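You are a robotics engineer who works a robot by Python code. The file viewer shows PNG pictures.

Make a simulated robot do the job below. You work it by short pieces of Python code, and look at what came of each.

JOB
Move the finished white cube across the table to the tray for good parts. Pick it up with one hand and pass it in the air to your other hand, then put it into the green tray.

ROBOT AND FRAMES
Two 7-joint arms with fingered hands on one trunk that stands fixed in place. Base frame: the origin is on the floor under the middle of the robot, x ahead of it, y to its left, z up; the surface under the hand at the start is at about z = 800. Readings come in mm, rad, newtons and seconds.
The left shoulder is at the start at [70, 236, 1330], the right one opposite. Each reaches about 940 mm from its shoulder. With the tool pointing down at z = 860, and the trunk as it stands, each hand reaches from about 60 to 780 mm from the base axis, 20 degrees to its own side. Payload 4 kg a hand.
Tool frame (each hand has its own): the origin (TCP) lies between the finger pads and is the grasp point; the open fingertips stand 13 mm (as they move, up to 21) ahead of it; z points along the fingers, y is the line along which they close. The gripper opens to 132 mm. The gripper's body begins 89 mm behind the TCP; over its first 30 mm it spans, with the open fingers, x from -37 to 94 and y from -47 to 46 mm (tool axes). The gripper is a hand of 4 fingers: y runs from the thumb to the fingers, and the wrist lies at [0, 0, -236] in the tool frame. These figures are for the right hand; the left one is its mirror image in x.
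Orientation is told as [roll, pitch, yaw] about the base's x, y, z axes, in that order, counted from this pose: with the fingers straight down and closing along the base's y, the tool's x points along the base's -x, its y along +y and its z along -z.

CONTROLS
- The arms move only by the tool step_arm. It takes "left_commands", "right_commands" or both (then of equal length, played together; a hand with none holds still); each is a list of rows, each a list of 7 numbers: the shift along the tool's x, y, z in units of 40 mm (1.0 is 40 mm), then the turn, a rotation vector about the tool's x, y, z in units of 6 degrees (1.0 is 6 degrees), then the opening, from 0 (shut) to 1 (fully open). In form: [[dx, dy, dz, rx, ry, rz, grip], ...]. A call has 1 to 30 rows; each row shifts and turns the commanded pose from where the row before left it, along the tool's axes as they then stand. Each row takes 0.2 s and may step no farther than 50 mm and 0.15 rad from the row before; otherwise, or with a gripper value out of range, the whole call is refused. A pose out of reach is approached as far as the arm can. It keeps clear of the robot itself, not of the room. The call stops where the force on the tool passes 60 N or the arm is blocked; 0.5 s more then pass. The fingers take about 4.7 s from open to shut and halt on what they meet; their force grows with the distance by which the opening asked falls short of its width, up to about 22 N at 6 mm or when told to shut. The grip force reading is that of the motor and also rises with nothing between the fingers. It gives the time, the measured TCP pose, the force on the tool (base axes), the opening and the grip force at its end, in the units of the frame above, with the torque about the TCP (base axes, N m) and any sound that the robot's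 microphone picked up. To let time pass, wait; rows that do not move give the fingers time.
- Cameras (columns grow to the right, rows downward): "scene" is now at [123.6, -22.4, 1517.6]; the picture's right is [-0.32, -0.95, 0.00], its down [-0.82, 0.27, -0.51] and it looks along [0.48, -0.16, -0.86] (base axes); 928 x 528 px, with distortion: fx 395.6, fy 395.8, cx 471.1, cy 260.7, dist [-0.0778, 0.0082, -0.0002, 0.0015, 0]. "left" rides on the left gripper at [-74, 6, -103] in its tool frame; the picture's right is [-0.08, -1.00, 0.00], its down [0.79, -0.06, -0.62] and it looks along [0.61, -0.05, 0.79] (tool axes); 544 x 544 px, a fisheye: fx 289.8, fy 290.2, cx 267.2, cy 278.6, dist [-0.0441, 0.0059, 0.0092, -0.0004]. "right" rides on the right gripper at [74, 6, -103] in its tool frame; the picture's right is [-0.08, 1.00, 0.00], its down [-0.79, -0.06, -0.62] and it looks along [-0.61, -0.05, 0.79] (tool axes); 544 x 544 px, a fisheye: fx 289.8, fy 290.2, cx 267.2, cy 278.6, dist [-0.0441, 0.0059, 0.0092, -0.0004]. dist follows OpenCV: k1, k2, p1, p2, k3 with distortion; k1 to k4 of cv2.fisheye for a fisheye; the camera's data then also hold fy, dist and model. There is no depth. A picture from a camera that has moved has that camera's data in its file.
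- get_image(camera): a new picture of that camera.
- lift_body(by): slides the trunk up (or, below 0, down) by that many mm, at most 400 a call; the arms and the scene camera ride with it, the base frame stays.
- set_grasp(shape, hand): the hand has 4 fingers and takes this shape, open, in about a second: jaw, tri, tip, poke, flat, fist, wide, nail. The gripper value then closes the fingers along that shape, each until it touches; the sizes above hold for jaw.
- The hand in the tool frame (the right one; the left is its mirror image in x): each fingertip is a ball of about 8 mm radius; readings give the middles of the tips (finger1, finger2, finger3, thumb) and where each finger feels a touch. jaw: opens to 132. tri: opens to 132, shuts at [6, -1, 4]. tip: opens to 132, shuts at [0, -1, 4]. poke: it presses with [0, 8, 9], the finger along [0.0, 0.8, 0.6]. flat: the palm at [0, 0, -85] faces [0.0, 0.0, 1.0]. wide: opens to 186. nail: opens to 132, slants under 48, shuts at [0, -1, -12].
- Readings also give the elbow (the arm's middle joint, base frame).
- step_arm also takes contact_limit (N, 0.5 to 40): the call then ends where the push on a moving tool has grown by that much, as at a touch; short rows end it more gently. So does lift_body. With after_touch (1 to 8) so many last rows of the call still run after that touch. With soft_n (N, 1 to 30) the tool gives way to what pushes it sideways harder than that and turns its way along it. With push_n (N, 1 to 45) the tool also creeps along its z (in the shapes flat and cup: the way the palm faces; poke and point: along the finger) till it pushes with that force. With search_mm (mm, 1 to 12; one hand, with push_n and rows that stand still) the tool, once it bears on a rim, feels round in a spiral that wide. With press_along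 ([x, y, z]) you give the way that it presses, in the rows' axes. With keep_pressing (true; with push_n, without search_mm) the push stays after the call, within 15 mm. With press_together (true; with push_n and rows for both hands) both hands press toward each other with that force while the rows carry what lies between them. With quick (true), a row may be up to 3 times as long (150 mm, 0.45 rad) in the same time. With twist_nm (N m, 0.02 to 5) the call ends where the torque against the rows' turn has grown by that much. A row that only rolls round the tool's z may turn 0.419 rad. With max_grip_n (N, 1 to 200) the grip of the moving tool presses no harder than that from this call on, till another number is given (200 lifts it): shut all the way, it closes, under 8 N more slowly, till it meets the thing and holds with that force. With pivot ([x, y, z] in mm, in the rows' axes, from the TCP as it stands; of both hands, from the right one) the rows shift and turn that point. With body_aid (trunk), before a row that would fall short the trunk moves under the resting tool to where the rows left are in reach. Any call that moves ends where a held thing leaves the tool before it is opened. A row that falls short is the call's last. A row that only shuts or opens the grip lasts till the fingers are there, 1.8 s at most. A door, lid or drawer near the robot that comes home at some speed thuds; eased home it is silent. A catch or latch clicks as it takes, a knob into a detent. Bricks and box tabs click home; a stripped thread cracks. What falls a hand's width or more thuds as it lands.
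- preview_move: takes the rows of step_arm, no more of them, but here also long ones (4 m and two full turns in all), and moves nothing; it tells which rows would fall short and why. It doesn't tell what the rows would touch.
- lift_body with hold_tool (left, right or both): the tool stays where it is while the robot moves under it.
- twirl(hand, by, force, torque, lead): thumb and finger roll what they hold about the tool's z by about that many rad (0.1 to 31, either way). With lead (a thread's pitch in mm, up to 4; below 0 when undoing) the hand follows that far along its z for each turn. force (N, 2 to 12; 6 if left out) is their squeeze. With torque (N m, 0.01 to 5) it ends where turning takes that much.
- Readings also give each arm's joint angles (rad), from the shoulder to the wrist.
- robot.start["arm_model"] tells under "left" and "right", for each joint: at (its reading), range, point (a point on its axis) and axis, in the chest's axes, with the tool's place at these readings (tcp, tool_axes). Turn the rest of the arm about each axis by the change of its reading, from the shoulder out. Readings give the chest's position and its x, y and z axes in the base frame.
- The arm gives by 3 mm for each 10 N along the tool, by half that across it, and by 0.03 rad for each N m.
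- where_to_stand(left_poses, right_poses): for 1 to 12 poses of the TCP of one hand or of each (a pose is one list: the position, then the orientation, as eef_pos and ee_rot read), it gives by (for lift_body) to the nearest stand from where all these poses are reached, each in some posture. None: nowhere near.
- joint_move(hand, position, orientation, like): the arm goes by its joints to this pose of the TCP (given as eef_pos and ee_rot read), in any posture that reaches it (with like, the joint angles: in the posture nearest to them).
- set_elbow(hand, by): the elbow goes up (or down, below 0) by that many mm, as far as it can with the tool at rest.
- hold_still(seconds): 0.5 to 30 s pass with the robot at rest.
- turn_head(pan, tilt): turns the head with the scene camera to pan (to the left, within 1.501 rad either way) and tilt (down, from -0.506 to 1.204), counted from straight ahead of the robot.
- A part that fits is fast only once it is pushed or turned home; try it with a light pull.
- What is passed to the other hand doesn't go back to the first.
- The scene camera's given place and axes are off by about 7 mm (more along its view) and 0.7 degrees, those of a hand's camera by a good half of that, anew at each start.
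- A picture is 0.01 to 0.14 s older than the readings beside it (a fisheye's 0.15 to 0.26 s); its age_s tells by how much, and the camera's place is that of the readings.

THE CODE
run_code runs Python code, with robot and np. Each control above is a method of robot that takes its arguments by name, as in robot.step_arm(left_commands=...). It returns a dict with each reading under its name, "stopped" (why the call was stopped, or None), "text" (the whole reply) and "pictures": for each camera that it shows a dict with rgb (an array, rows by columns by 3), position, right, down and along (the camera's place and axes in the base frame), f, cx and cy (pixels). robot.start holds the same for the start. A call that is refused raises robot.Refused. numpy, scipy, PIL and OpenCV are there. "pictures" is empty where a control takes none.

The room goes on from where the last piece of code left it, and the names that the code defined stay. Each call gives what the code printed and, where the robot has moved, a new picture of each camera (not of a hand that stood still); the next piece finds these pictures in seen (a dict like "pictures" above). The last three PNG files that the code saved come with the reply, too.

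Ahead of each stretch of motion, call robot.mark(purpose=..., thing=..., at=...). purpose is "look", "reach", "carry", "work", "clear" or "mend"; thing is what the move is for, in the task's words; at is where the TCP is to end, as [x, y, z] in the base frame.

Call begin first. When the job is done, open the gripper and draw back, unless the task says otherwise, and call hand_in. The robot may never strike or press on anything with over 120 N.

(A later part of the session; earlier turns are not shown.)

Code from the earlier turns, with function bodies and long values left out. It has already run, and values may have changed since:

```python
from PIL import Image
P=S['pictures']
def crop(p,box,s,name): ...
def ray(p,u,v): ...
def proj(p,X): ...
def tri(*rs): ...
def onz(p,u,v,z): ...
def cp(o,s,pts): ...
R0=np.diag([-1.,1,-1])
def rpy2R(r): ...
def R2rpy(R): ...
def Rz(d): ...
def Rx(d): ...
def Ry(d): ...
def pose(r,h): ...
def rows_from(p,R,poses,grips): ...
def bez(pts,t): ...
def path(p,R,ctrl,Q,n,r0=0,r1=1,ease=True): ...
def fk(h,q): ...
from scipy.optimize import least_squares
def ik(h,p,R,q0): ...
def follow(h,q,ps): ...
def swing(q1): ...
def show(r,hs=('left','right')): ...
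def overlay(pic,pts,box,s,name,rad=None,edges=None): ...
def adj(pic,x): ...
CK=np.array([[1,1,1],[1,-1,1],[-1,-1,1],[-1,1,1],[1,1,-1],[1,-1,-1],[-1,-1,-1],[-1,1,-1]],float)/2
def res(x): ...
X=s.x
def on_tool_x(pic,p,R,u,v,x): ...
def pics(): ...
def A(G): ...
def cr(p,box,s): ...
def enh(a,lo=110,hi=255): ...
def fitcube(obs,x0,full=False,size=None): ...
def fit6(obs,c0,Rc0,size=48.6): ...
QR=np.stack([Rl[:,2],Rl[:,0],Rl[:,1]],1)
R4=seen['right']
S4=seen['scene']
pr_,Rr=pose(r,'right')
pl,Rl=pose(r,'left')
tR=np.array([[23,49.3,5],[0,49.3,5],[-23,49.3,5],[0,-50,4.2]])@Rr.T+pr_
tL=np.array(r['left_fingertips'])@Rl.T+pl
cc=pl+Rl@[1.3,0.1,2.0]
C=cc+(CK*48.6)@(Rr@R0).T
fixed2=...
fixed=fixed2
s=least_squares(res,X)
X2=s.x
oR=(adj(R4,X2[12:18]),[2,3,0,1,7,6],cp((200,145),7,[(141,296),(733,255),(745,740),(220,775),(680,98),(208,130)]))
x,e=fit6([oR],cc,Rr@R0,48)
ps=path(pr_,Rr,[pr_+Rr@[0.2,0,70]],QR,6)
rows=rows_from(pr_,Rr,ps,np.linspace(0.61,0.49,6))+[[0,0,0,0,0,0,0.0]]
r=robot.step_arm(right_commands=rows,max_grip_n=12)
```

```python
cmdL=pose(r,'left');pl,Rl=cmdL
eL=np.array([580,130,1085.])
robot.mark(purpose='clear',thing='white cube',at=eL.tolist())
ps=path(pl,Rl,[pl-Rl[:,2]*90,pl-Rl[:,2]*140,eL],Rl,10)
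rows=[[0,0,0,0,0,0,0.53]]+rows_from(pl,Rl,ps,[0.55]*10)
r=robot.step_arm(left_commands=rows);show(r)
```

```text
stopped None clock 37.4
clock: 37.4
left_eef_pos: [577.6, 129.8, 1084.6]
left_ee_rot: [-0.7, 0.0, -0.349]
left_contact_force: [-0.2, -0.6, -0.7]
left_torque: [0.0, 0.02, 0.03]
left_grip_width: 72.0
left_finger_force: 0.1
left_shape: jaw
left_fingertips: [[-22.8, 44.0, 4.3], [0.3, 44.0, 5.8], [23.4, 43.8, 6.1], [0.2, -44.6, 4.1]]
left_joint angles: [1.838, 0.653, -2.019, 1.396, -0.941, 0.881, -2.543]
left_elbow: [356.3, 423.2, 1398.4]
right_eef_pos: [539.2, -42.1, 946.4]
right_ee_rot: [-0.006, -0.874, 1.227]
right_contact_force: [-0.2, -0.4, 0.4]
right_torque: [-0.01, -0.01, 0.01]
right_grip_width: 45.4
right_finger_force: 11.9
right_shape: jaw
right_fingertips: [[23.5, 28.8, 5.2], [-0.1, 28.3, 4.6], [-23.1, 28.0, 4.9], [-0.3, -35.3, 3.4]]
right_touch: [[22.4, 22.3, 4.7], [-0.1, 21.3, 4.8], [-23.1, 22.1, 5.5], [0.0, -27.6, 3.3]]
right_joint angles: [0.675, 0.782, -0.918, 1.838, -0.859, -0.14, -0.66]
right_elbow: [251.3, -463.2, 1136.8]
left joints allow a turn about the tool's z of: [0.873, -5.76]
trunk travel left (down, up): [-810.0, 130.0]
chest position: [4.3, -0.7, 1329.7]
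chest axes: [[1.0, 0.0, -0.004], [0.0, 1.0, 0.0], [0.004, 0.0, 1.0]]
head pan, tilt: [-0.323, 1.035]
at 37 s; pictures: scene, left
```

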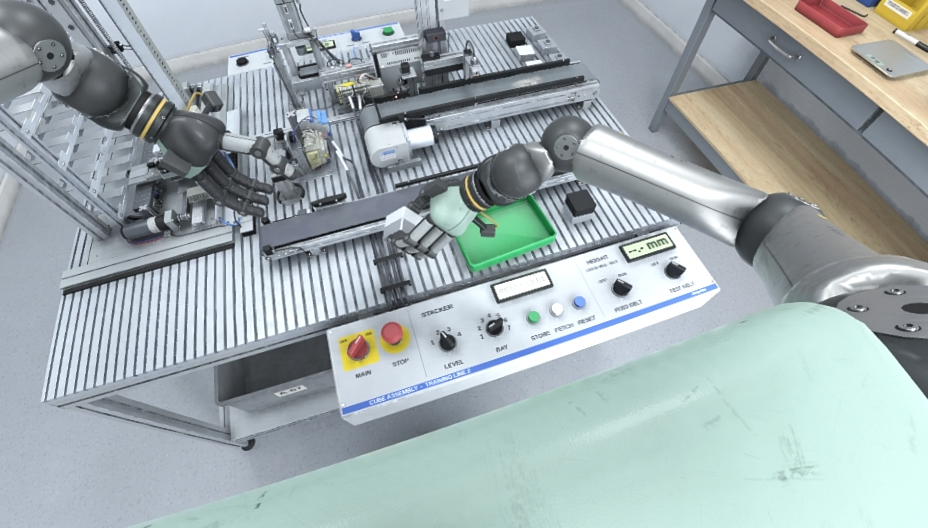

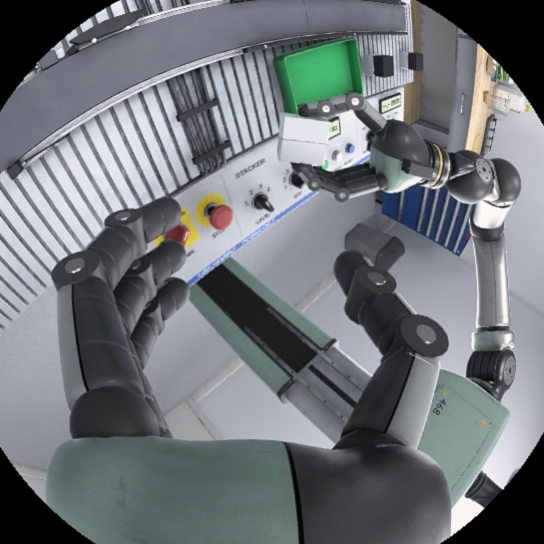

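```python
cmdR=pose(r,'right');Qp=Rz(4.7)@R0;pp=np.array([568.5,-243,830.])
ps=path(*cmdR,[[560,-200,945],pp+[0,0,95],pp+[0,0,14]],Qp,17,0,.75)
rows=rows_from(*cmdR,ps,[0]*17)
t0=np.array([560.5,-139,823.]);t1=t0+[6,67,0]
more=[(pp-[0,0,8],Qp),(pp+[0,0,50],Qp),(t0+[0,0,50],Qp),(t0,Qp),(t1,Qp),(t1+[0,0,80],Qp),(np.array([530,-200,1000.]),Qp)]
pv=robot.preview_move(right_commands=rows_from(*cmdR,ps+more,[0]*24))['text'];print(pv,max(np.linalg.norm(x[3:6]) for x in rows))
if pv.startswith('every row') and max(np.linalg.norm(x[3:6]) for x in rows)<1.43:
    robot.mark(purpose='carry',thing='white cube',at=pp.tolist())
    r=robot.step_arm(right_commands=rows);cmdR=ps[-1];show(r,('right',))
```

```text
every row is in reach
right fingertips at the last pose, as now bent (base frame): [[507.0, -175.0, 995.0], [530.0, -173.0, 995.0], [553.0, -171.0, 995.0], [536.0, -235.0, 997.0]] 1.3698349396741087
stopped None clock 42.0
clock: 42.0
right_eef_pos: [571.7, -242.6, 845.4]
right_ee_rot: [0.002, 0.0, 0.081]
right_contact_force: [0.2, -0.7, -0.9]
right_torque: [-0.01, 0.01, -0.03]
right_grip_width: 45.0
right_finger_force: 12.2
right_shape: jaw
right_fingertips: [[23.2, 26.8, 4.4], [-0.1, 28.3, 4.6], [-23.5, 26.4, 5.5], [0.6, -35.1, 3.6]]
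right_touch: [[22.5, 22.5, 5.5], [-0.5, 21.1, 4.6], [-22.7, 20.8, 5.0], [0.3, -29.5, 3.3]]
right_joint angles: [1.328, 0.621, -1.71, 1.351, -1.248, -0.133, 0.639]
right_elbow: [361.9, -412.7, 1255.0]
right joints allow a turn about the tool's z of: [2.443, -4.014]
trunk travel left (down, up): [-810.0, 130.0]
chest position: [6.0, -0.7, 1329.9]
chest axes: [[1.0, 0.0, -0.0045], [0.0, 1.0, 0.0001], [0.0045, -0.0001, 1.0]]
head pan, tilt: [-0.323, 1.035]
at 42 s; pictures: scene, right
```

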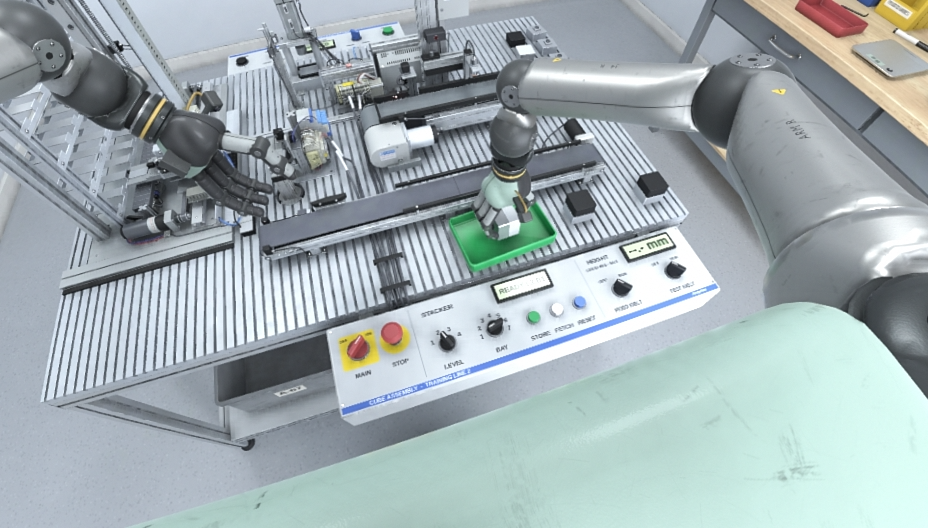

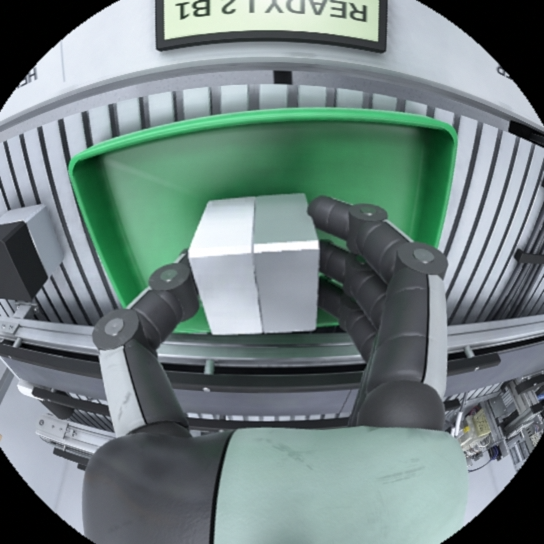

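```python
R5=seen['right']
r=robot.step_arm(right_commands=[[0,0,4/40,0,0,0,0]]*3+[[0,0,2/40,0,0,0,0]]*5,contact_limit=2.5);show(r,('right',))
```

```text
stopped stopped in row 5 (right hand): the force on the tool changed by as much as was asked; the commanded pose now lies on the row's line, as far along as the tool got clock 43.6
clock: 43.6
right_eef_pos: [571.5, -244.2, 833.5]
right_ee_rot: [0.001, 0.0, 0.081]
right_contact_force: [0.3, 0.5, 1.1]
right_torque: [-0.01, -0.04, 0.02]
right_grip_width: 45.0
right_finger_force: 12.3
right_shape: jaw
right_fingertips: [[23.2, 26.8, 4.4], [0.1, 26.9, 5.0], [-23.5, 26.4, 5.5], [0.6, -35.1, 3.6]]
right_touch: [[23.3, 20.9, 4.9], [0.2, 21.3, 5.0], [-23.0, 21.1, 5.0], [0.1, -29.1, 4.5]]
right_joint angles: [1.307, 0.611, -1.716, 1.325, -1.225, -0.138, 0.623]
right_elbow: [363.2, -407.4, 1245.1]
right joints allow a turn about the tool's z of: [2.443, -4.014]
trunk travel left (down, up): [-810.0, 130.0]
chest position: [5.7, -0.4, 1329.9]
chest axes: [[1.0, 0.0, -0.0042], [0.0, 1.0, -0.0001], [0.0042, 0.0001, 1.0]]
head pan, tilt: [-0.323, 1.035]
stopped in row 5 (right hand): the force on the tool changed by as much as was asked; the commanded pose now lies on the row's line, as far along as the tool got
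at 44 s; pictures: scene, right
```

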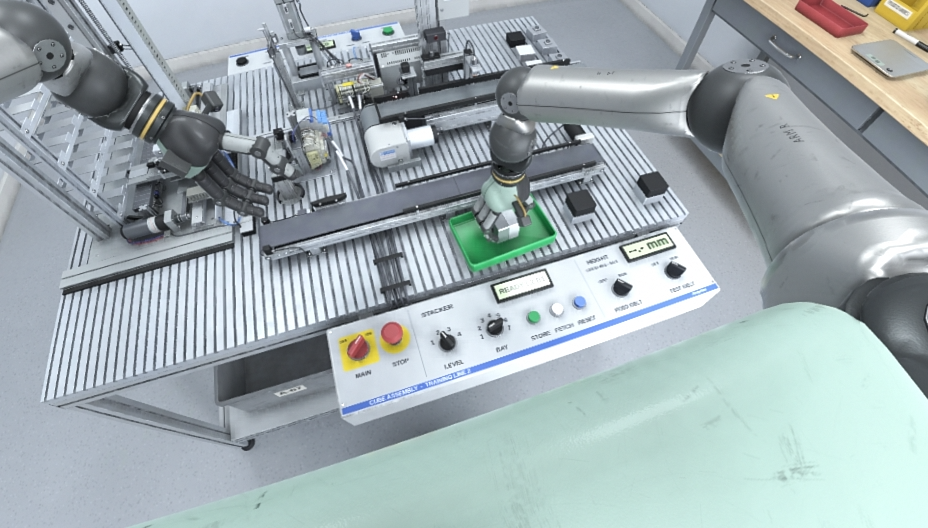

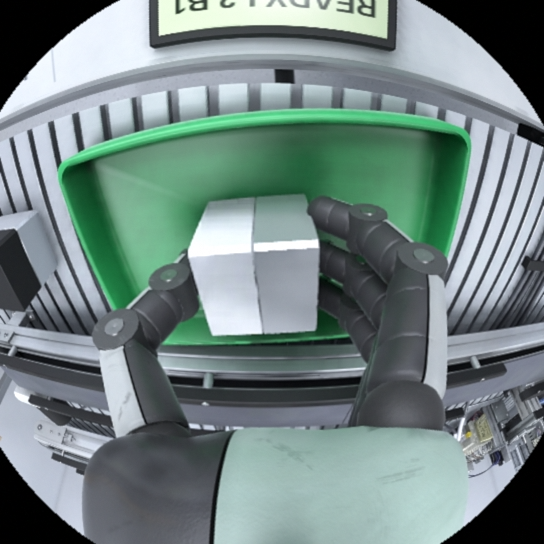

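```python
R6=seen['right']
cmdR=pose(r,'right')
robot.mark(purpose='clear',thing='white cube',at=(cmdR[0]+[0,0,45]).tolist())
ps=path(*cmdR,[cmdR[0]+[0,-3,45]],cmdR[1],4)
r=robot.step_arm(right_commands=[[0,0,0,0,0,0,0.52]]+rows_from(*cmdR,ps,[0.52]*4));show(r,('right',))
R7=seen['right'];crop(R7,(60,90,480,360),3.4,'a.png')
for z in (825,830): print(z,[onz(adj(R6,X2[12:18]),u,v,z) for u,v in [(470,130),(458,235),(57,168)]])
```

```text
stopped None clock 46.6
clock: 46.6
right_eef_pos: [571.3, -246.4, 877.1]
right_ee_rot: [0.001, 0.0, 0.081]
right_contact_force: [0.4, -0.2, 0.1]
right_torque: [0.0, 0.01, 0.0]
right_grip_width: 68.7
right_finger_force: 0.0
right_shape: jaw
right_fingertips: [[22.6, 41.7, 5.2], [0.1, 41.4, 5.1], [-22.6, 42.1, 5.5], [-0.3, -44.2, 4.5]]
right_joint angles: [1.391, 0.651, -1.717, 1.41, -1.292, -0.101, 0.674]
right_elbow: [359.0, -420.4, 1271.3]
right joints allow a turn about the tool's z of: [2.443, -4.014]
trunk travel left (down, up): [-810.0, 130.0]
chest position: [5.8, -0.6, 1330.0]
chest axes: [[1.0, 0.0, -0.0043], [0.0, 1.0, 0.0], [0.0043, 0.0, 1.0]]
head pan, tilt: [-0.323, 1.035]
825 [array([ 497.826, -149.82 ,  825.   ]), array([ 556.096, -139.598,  825.   ]), array([ 516.497, -350.378,  825.   ])]
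830 [array([ 497.661, -153.884,  830.   ]), array([ 553.463, -144.095,  830.   ]), array([ 515.54 , -345.949,  830.   ])]
at 47 s; pictures: scene, right, a.png
```

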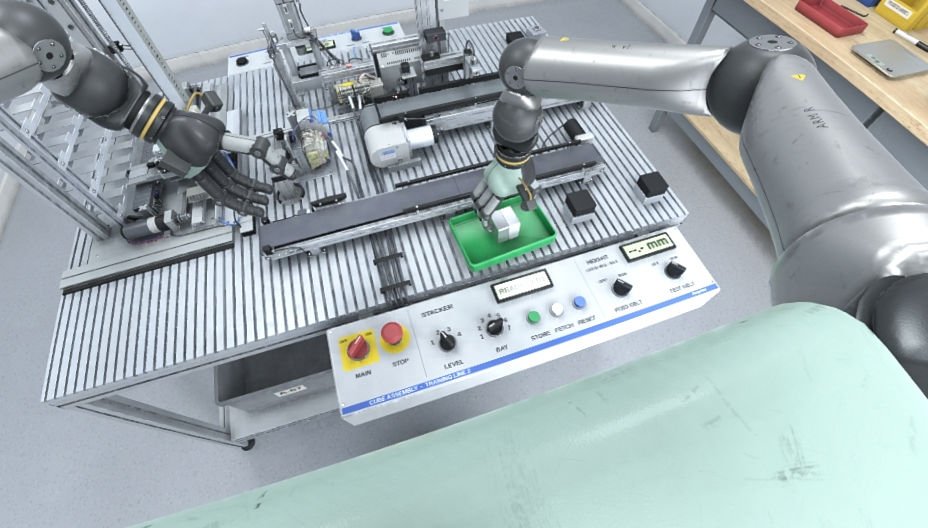

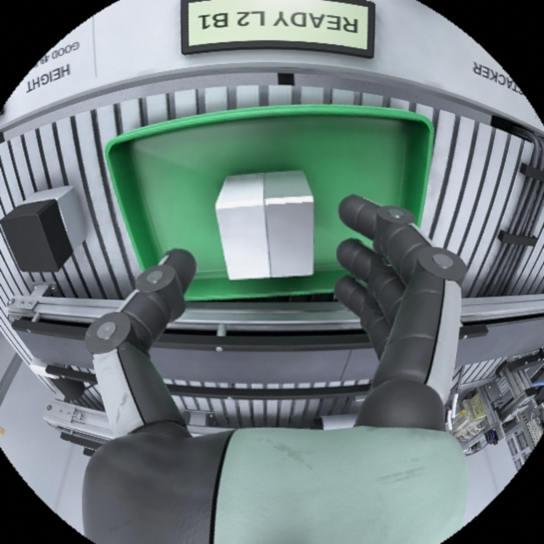

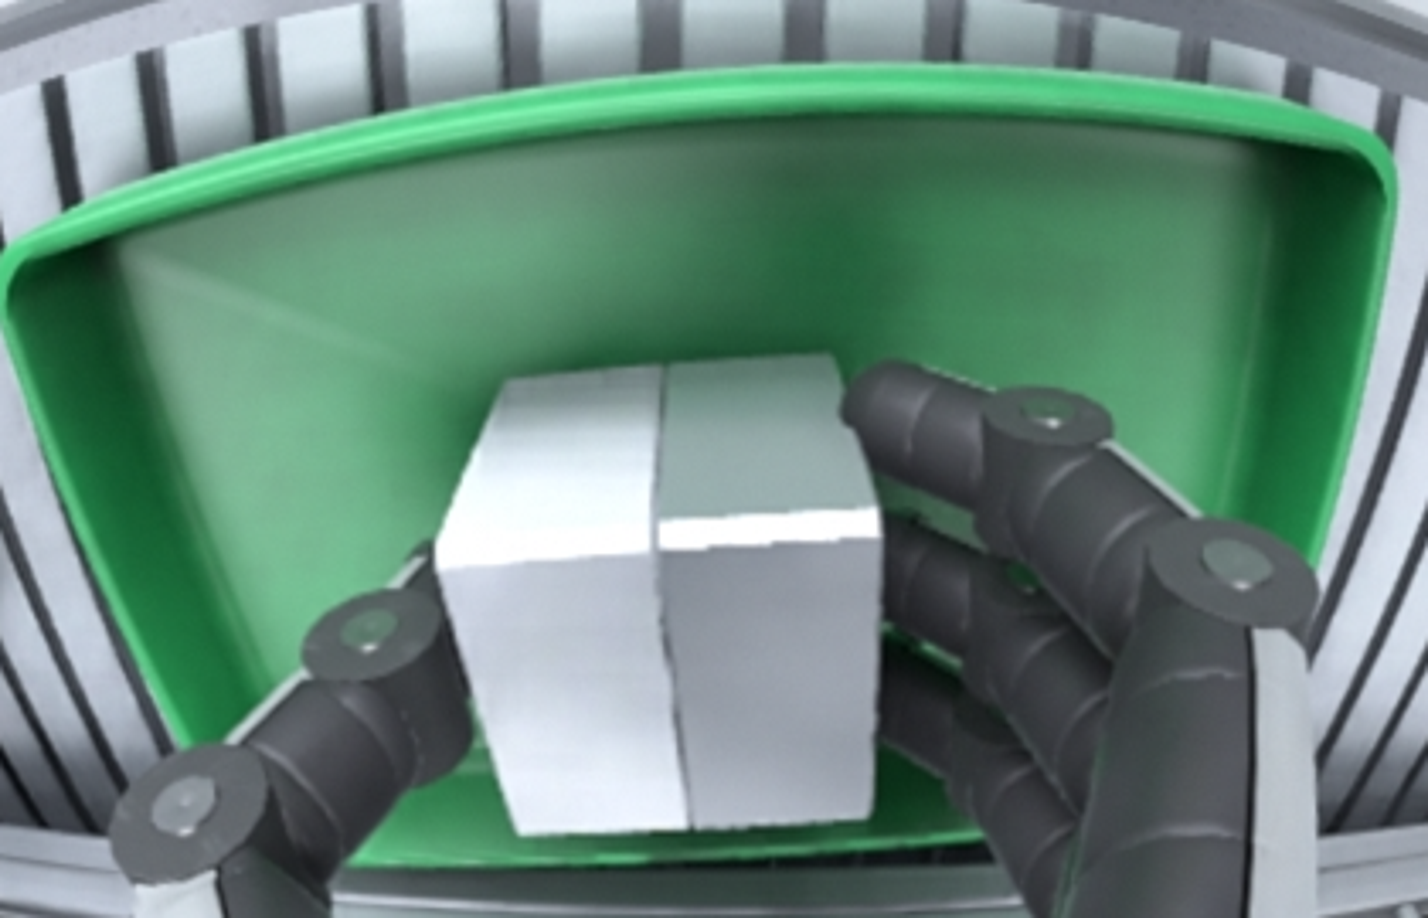

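```python
cmdR=pose(r,'right');t0=np.array([560,-137,826.]);t1=t0+[5,68,0]
ps=path(*cmdR,[[566,-190,900],[560,-137,915],[560,-137,880],t0],cmdR[1],11)
gs=np.r_[np.linspace(.49,.3,7),[.3]*4]
for (q,Q),gv in zip(ps,gs):
    th=q+Q@[0,-10-66*gv,4.5]
    print(q,th,'to cube',round(np.hypot(max(th[1]+223,0),max(th[2]-855,0))-9.5,1))
robot.mark(purpose='mend',thing='green tray',at=t0.tolist())
r=robot.step_arm(right_commands=rows_from(*cmdR,ps,gs));show(r,('right',))
```

```text
[ 570.554 -238.534  880.242] [ 573.979 -280.731  875.7  ] to cube 11.2
[ 569.415 -226.789  884.7  ] [ 572.671 -266.902  880.16 ] to cube 15.7
[ 567.935 -211.895  889.799] [ 571.022 -249.926  885.26 ] to cube 20.8
[ 566.164 -194.534  894.567] [ 569.083 -230.481  890.031] to cube 25.5
[ 564.164 -175.391  897.303] [ 566.913 -209.255  892.769] to cube 30.7
[ 562.091 -156.027  894.094] [ 564.671 -187.807  889.562] to cube 39.8
[ 560.662 -142.948  880.319] [ 563.073 -172.646  875.789] to cube 45.0
[ 560.158 -138.411  862.877] [ 562.569 -168.109  858.347] to cube 45.5
[ 560.026 -137.227  847.116] [ 562.436 -166.925  842.586] to cube 46.6
[ 560.002 -137.014  834.503] [ 562.412 -166.711  829.973] to cube 46.8
[ 560. -137.  826.] [ 562.411 -166.698  821.47 ] to cube 46.8
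stopped None clock 49.3
clock: 49.3
right_eef_pos: [558.6, -136.1, 825.4]
right_ee_rot: [0.001, 0.0, 0.081]
right_contact_force: [0.5, 0.1, -0.9]
right_torque: [0.01, -0.04, 0.02]
right_grip_width: 39.5
right_finger_force: 0.0
right_shape: jaw
right_fingertips: [[23.0, 29.0, 4.7], [0.1, 27.7, 4.8], [-22.6, 27.7, 5.3], [0.2, -28.5, 4.2]]
right_joint angles: [1.361, 0.389, -1.85, 1.328, -1.173, -0.105, 0.862]
right_elbow: [392.1, -339.0, 1250.9]
right joints allow a turn about the tool's z of: [2.269, -4.189]
trunk travel left (down, up): [-810.0, 130.0]
chest position: [5.4, 1.2, 1329.1]
chest axes: [[1.0, 0.0, -0.0044], [0.0, 1.0, -0.0005], [0.0044, 0.0005, 1.0]]
head pan, tilt: [-0.323, 1.035]
at 49 s; pictures: scene, right
```

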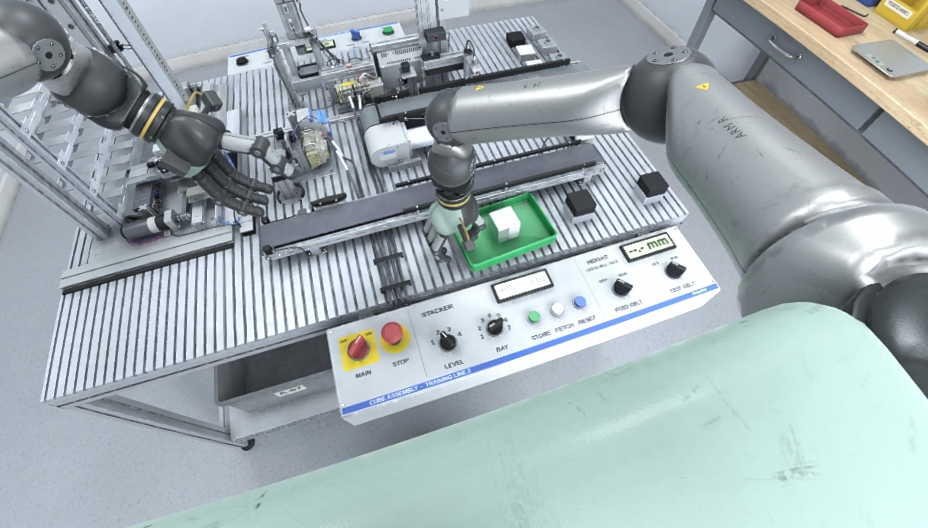

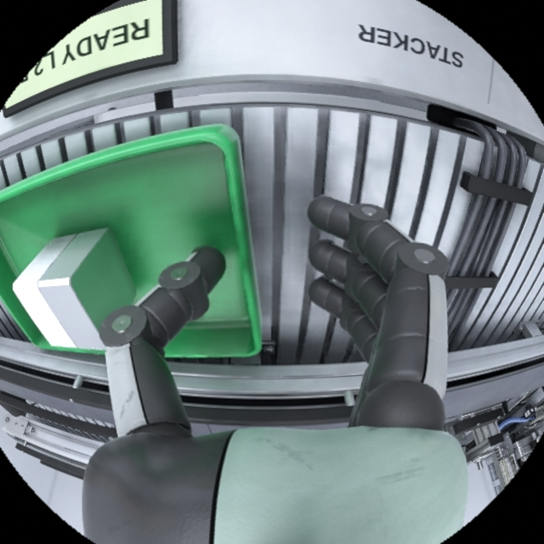

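```python
cmdR=pose(r,'right');t1=cmdR[0]+[6.5,65.5,0]
robot.mark(purpose='mend',thing='green tray',at=t1.tolist())
ps=path(*cmdR,[t1],cmdR[1],13,ease=False)
r=robot.step_arm(right_commands=rows_from(*cmdR,ps,[0.3]*13),contact_limit=10);show(r,('right',))
Sn=robot.get_image(camera='scene')['pictures']['scene']
overlay(adj(Sn,X2[:6]),X2[23:].reshape(-1,3),(380,170,570,300),6,'a.png',edges=[(0,1),(1,2),(2,3),(3,0)])
```

```text
stopped None clock 52.2
clock: 52.2
right_eef_pos: [564.2, -71.2, 825.5]
right_ee_rot: [0.001, 0.001, 0.081]
right_contact_force: [0.9, -0.7, -0.9]
right_torque: [0.01, 0.0, 0.01]
right_grip_width: 39.6
right_finger_force: 0.1
right_shape: jaw
right_fingertips: [[23.0, 29.0, 4.7], [0.1, 27.7, 4.8], [-22.6, 27.7, 5.3], [0.2, -28.5, 4.2]]
right_touch: [-, -, -, [-0.1, -20.1, 4.7]]
right_joint angles: [1.358, 0.222, -1.852, 1.206, -1.189, -0.082, 0.916]
right_elbow: [406.0, -281.2, 1247.9]
right joints allow a turn about the tool's z of: [2.269, -4.363]
trunk travel left (down, up): [-810.0, 130.0]
chest position: [6.0, 0.8, 1329.3]
chest axes: [[1.0, 0.0, -0.0044], [0.0, 1.0, -0.0008], [0.0044, 0.0008, 1.0]]
head pan, tilt: [-0.323, 1.035]
at 52 s; pictures: scene, right, a.png
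```

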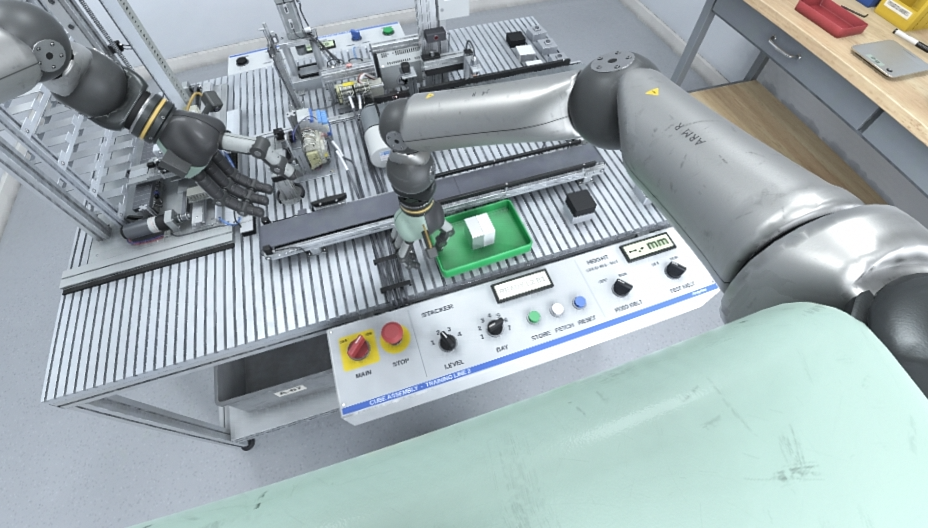

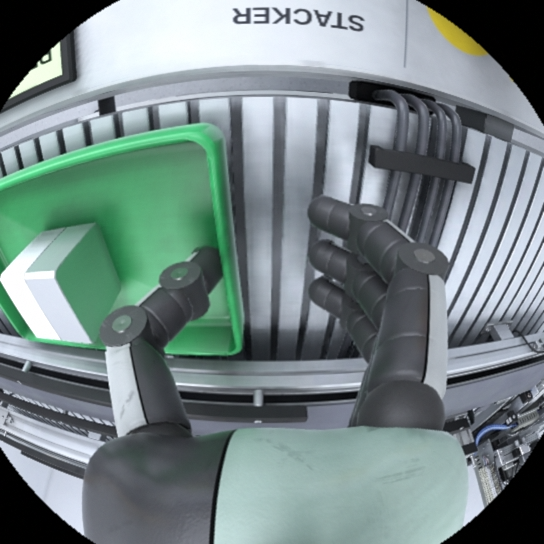

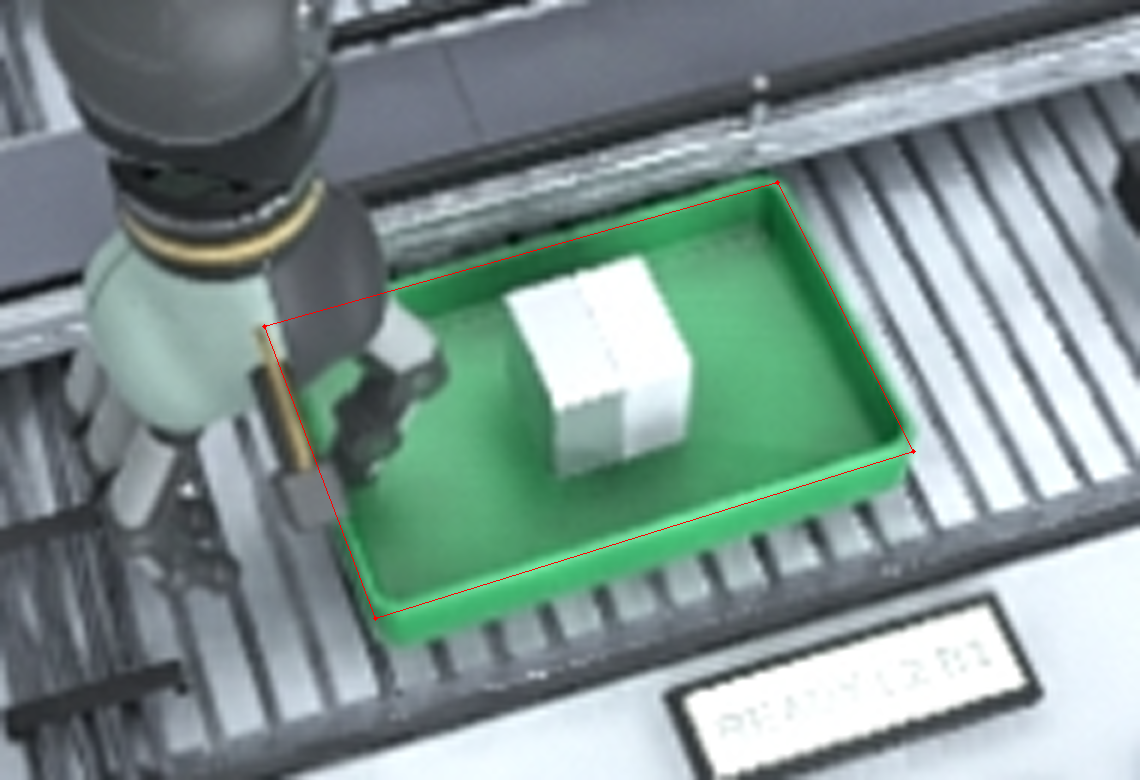

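```python
p,R=pose(r,'right');eR=np.array([530,-130,1010.])
robot.mark(purpose='clear',thing='green tray',at=eR.tolist())
p1=p+[0,-5,2]
ps=[(p1,R)]+path(p1,R,[p1+[0,-5,100],eR],R,11)
rows=rows_from(p,R,ps,np.linspace(.34,.85,12))
r=robot.step_arm(right_commands=rows);show(r)
G=pics()
Image.fromarray(np.vstack([cr(P['scene'],(320,160,730,400),3),cr(G['scene'],(320,160,730,400),3)])).save('a.png')
crop(G['left'],(150,20,450,260),4,'b.png')
```

```text
stopped None clock 55.1
clock: 55.1
left_eef_pos: [578.0, 130.1, 1084.0]
left_ee_rot: [-0.7, -0.002, -0.349]
left_contact_force: [0.2, 0.4, 0.3]
left_torque: [-0.03, 0.02, 0.04]
left_grip_width: 72.0
left_finger_force: 0.1
left_shape: jaw
left_fingertips: [[-22.8, 44.0, 4.3], [0.3, 44.0, 5.8], [23.4, 43.8, 6.1], [0.2, -44.6, 4.1]]
left_joint angles: [1.84, 0.654, -2.026, 1.398, -0.932, 0.881, -2.538]
left_elbow: [355.9, 426.6, 1397.2]
right_eef_pos: [532.0, -128.8, 1010.7]
right_ee_rot: [0.002, 0.0, 0.081]
right_contact_force: [-0.3, 0.3, -0.8]
right_torque: [0.02, -0.02, -0.02]
right_grip_width: 88.0
right_finger_force: 0.0
right_shape: jaw
right_fingertips: [[22.5, 55.1, 5.9], [-0.5, 55.7, 5.5], [-23.1, 54.6, 4.4], [-0.8, -55.0, 3.8]]
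right_joint angles: [1.847, 0.459, -1.983, 1.74, -1.243, 0.192, 1.18]
right_elbow: [385.7, -363.7, 1407.3]
right joints allow a turn about the tool's z of: [1.92, -4.363]
trunk travel left (down, up): [-810.0, 130.0]
chest position: [4.7, -0.4, 1331.6]
chest axes: [[1.0, 0.0, -0.0041], [0.0, 1.0, -0.0003], [0.0041, 0.0003, 1.0]]
head pan, tilt: [-0.323, 1.035]
at 55 s; pictures: scene, right, a.png, b.png
```

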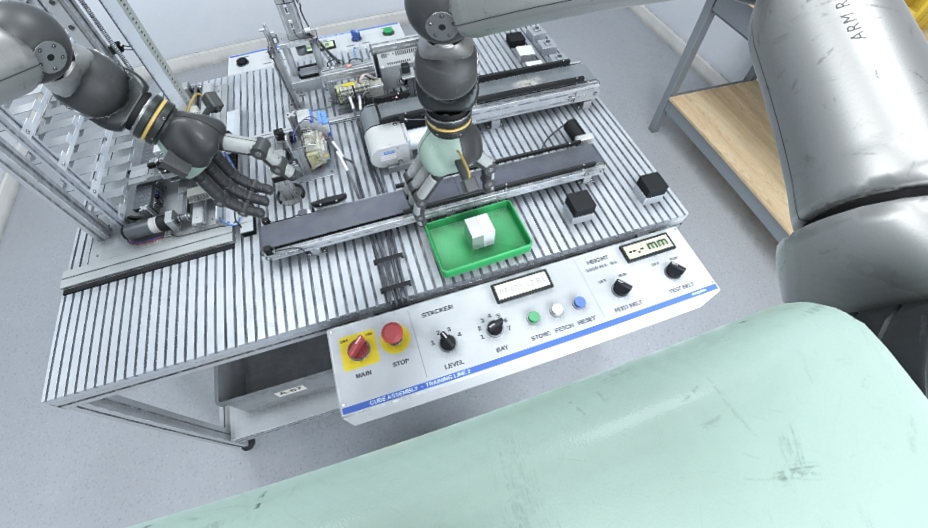

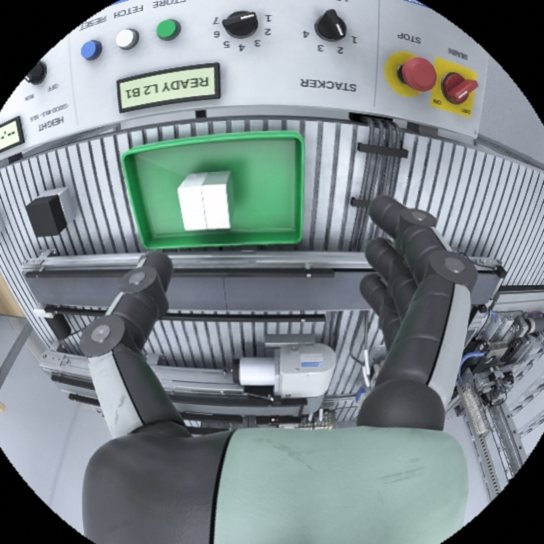

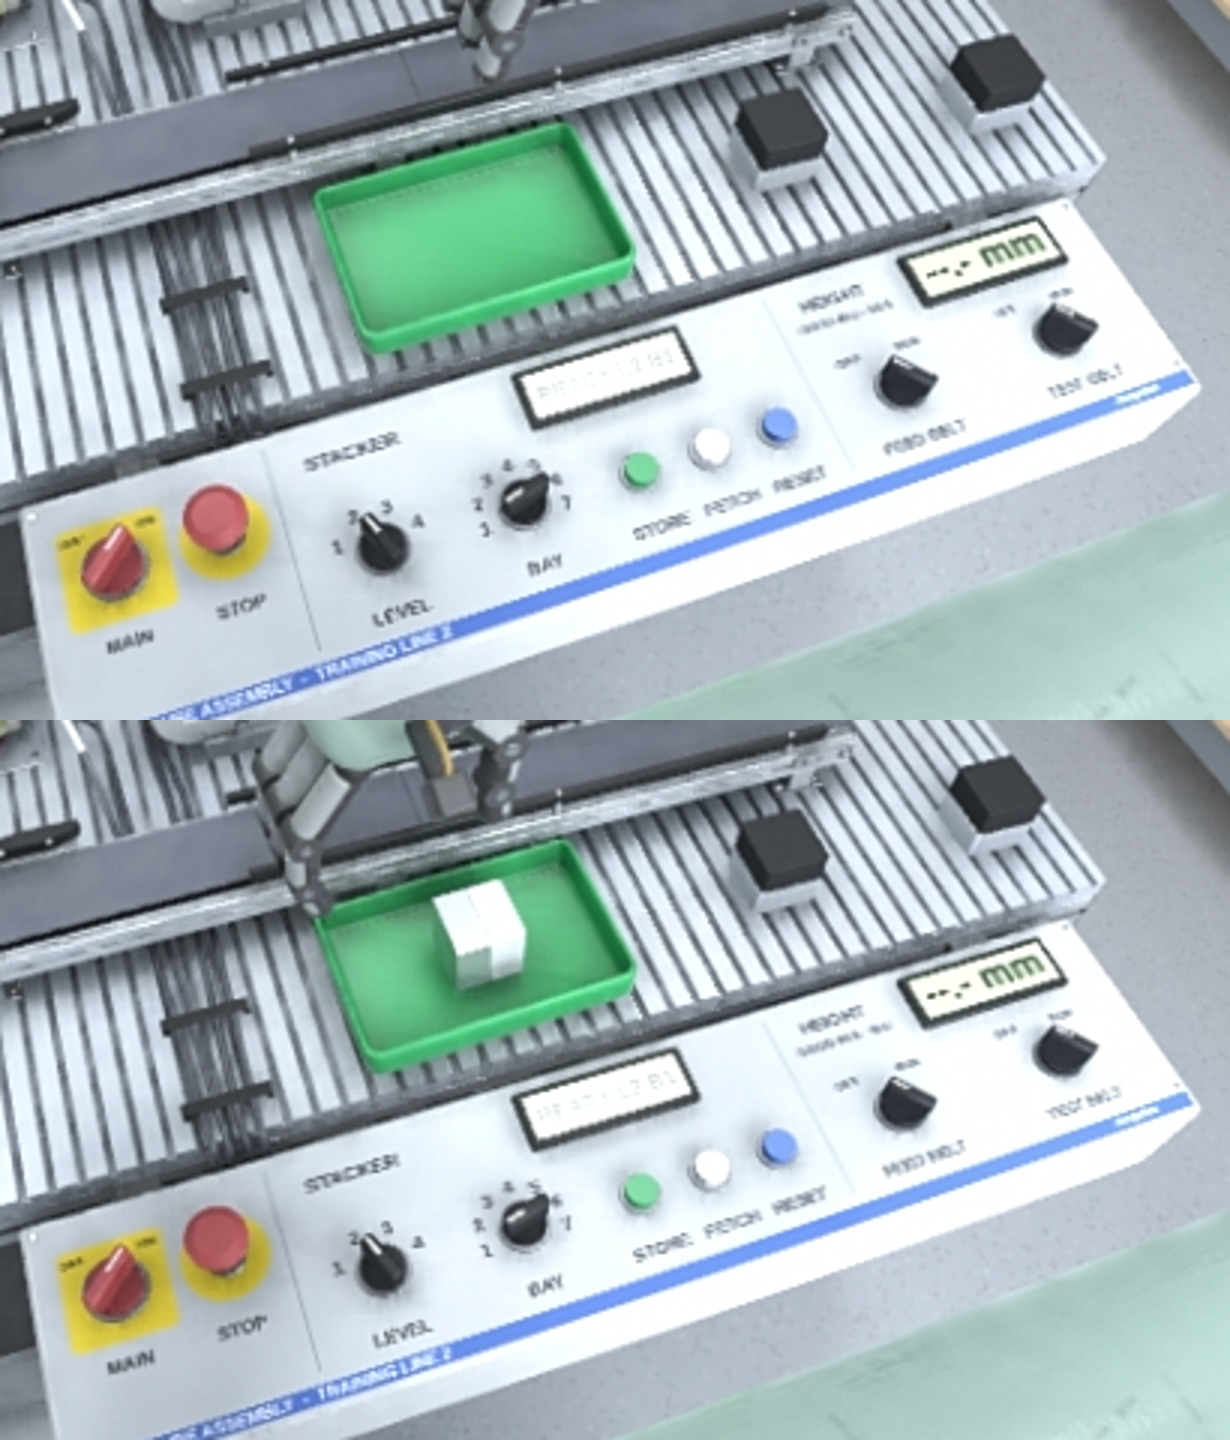

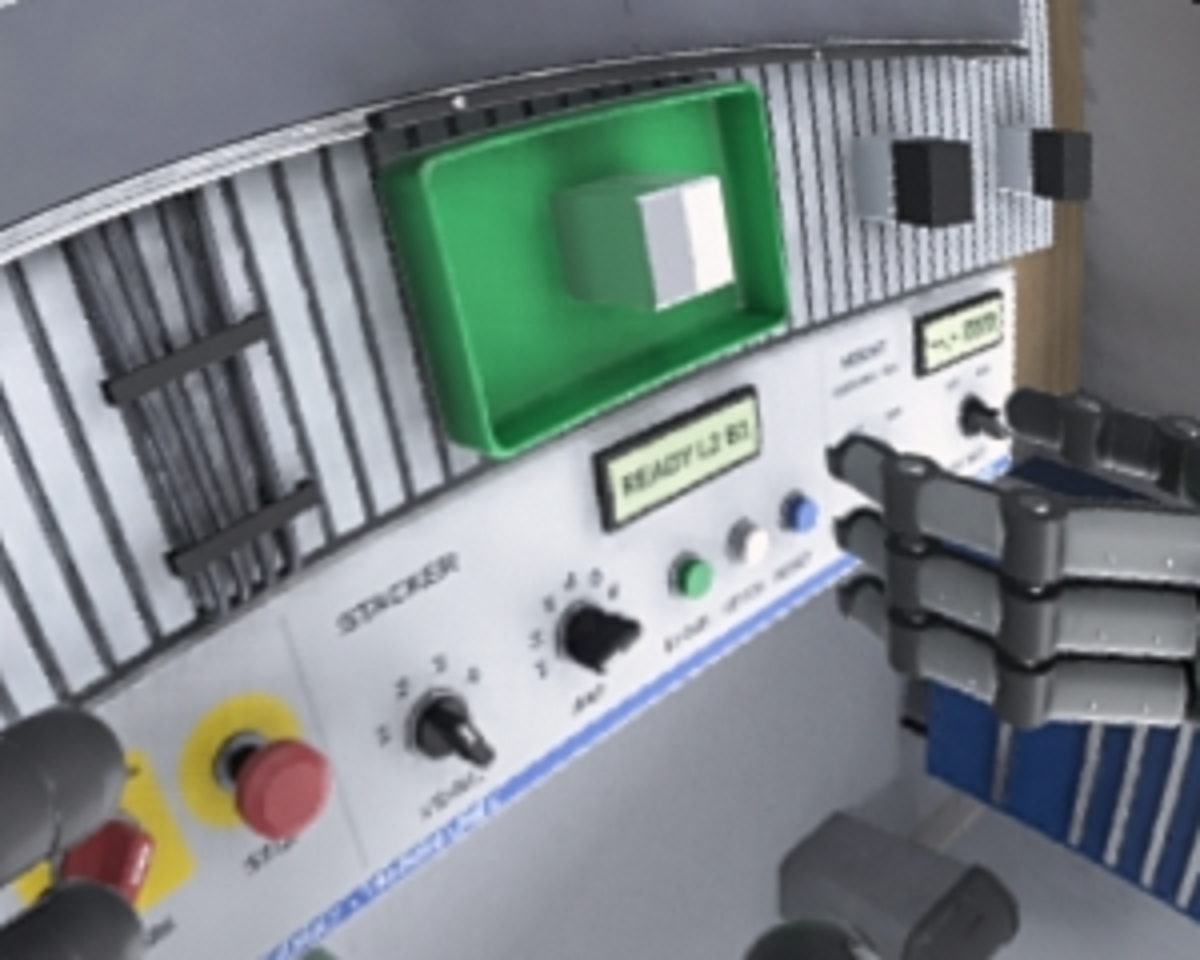

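Request:
hand_in()

```text
Handed in.
```

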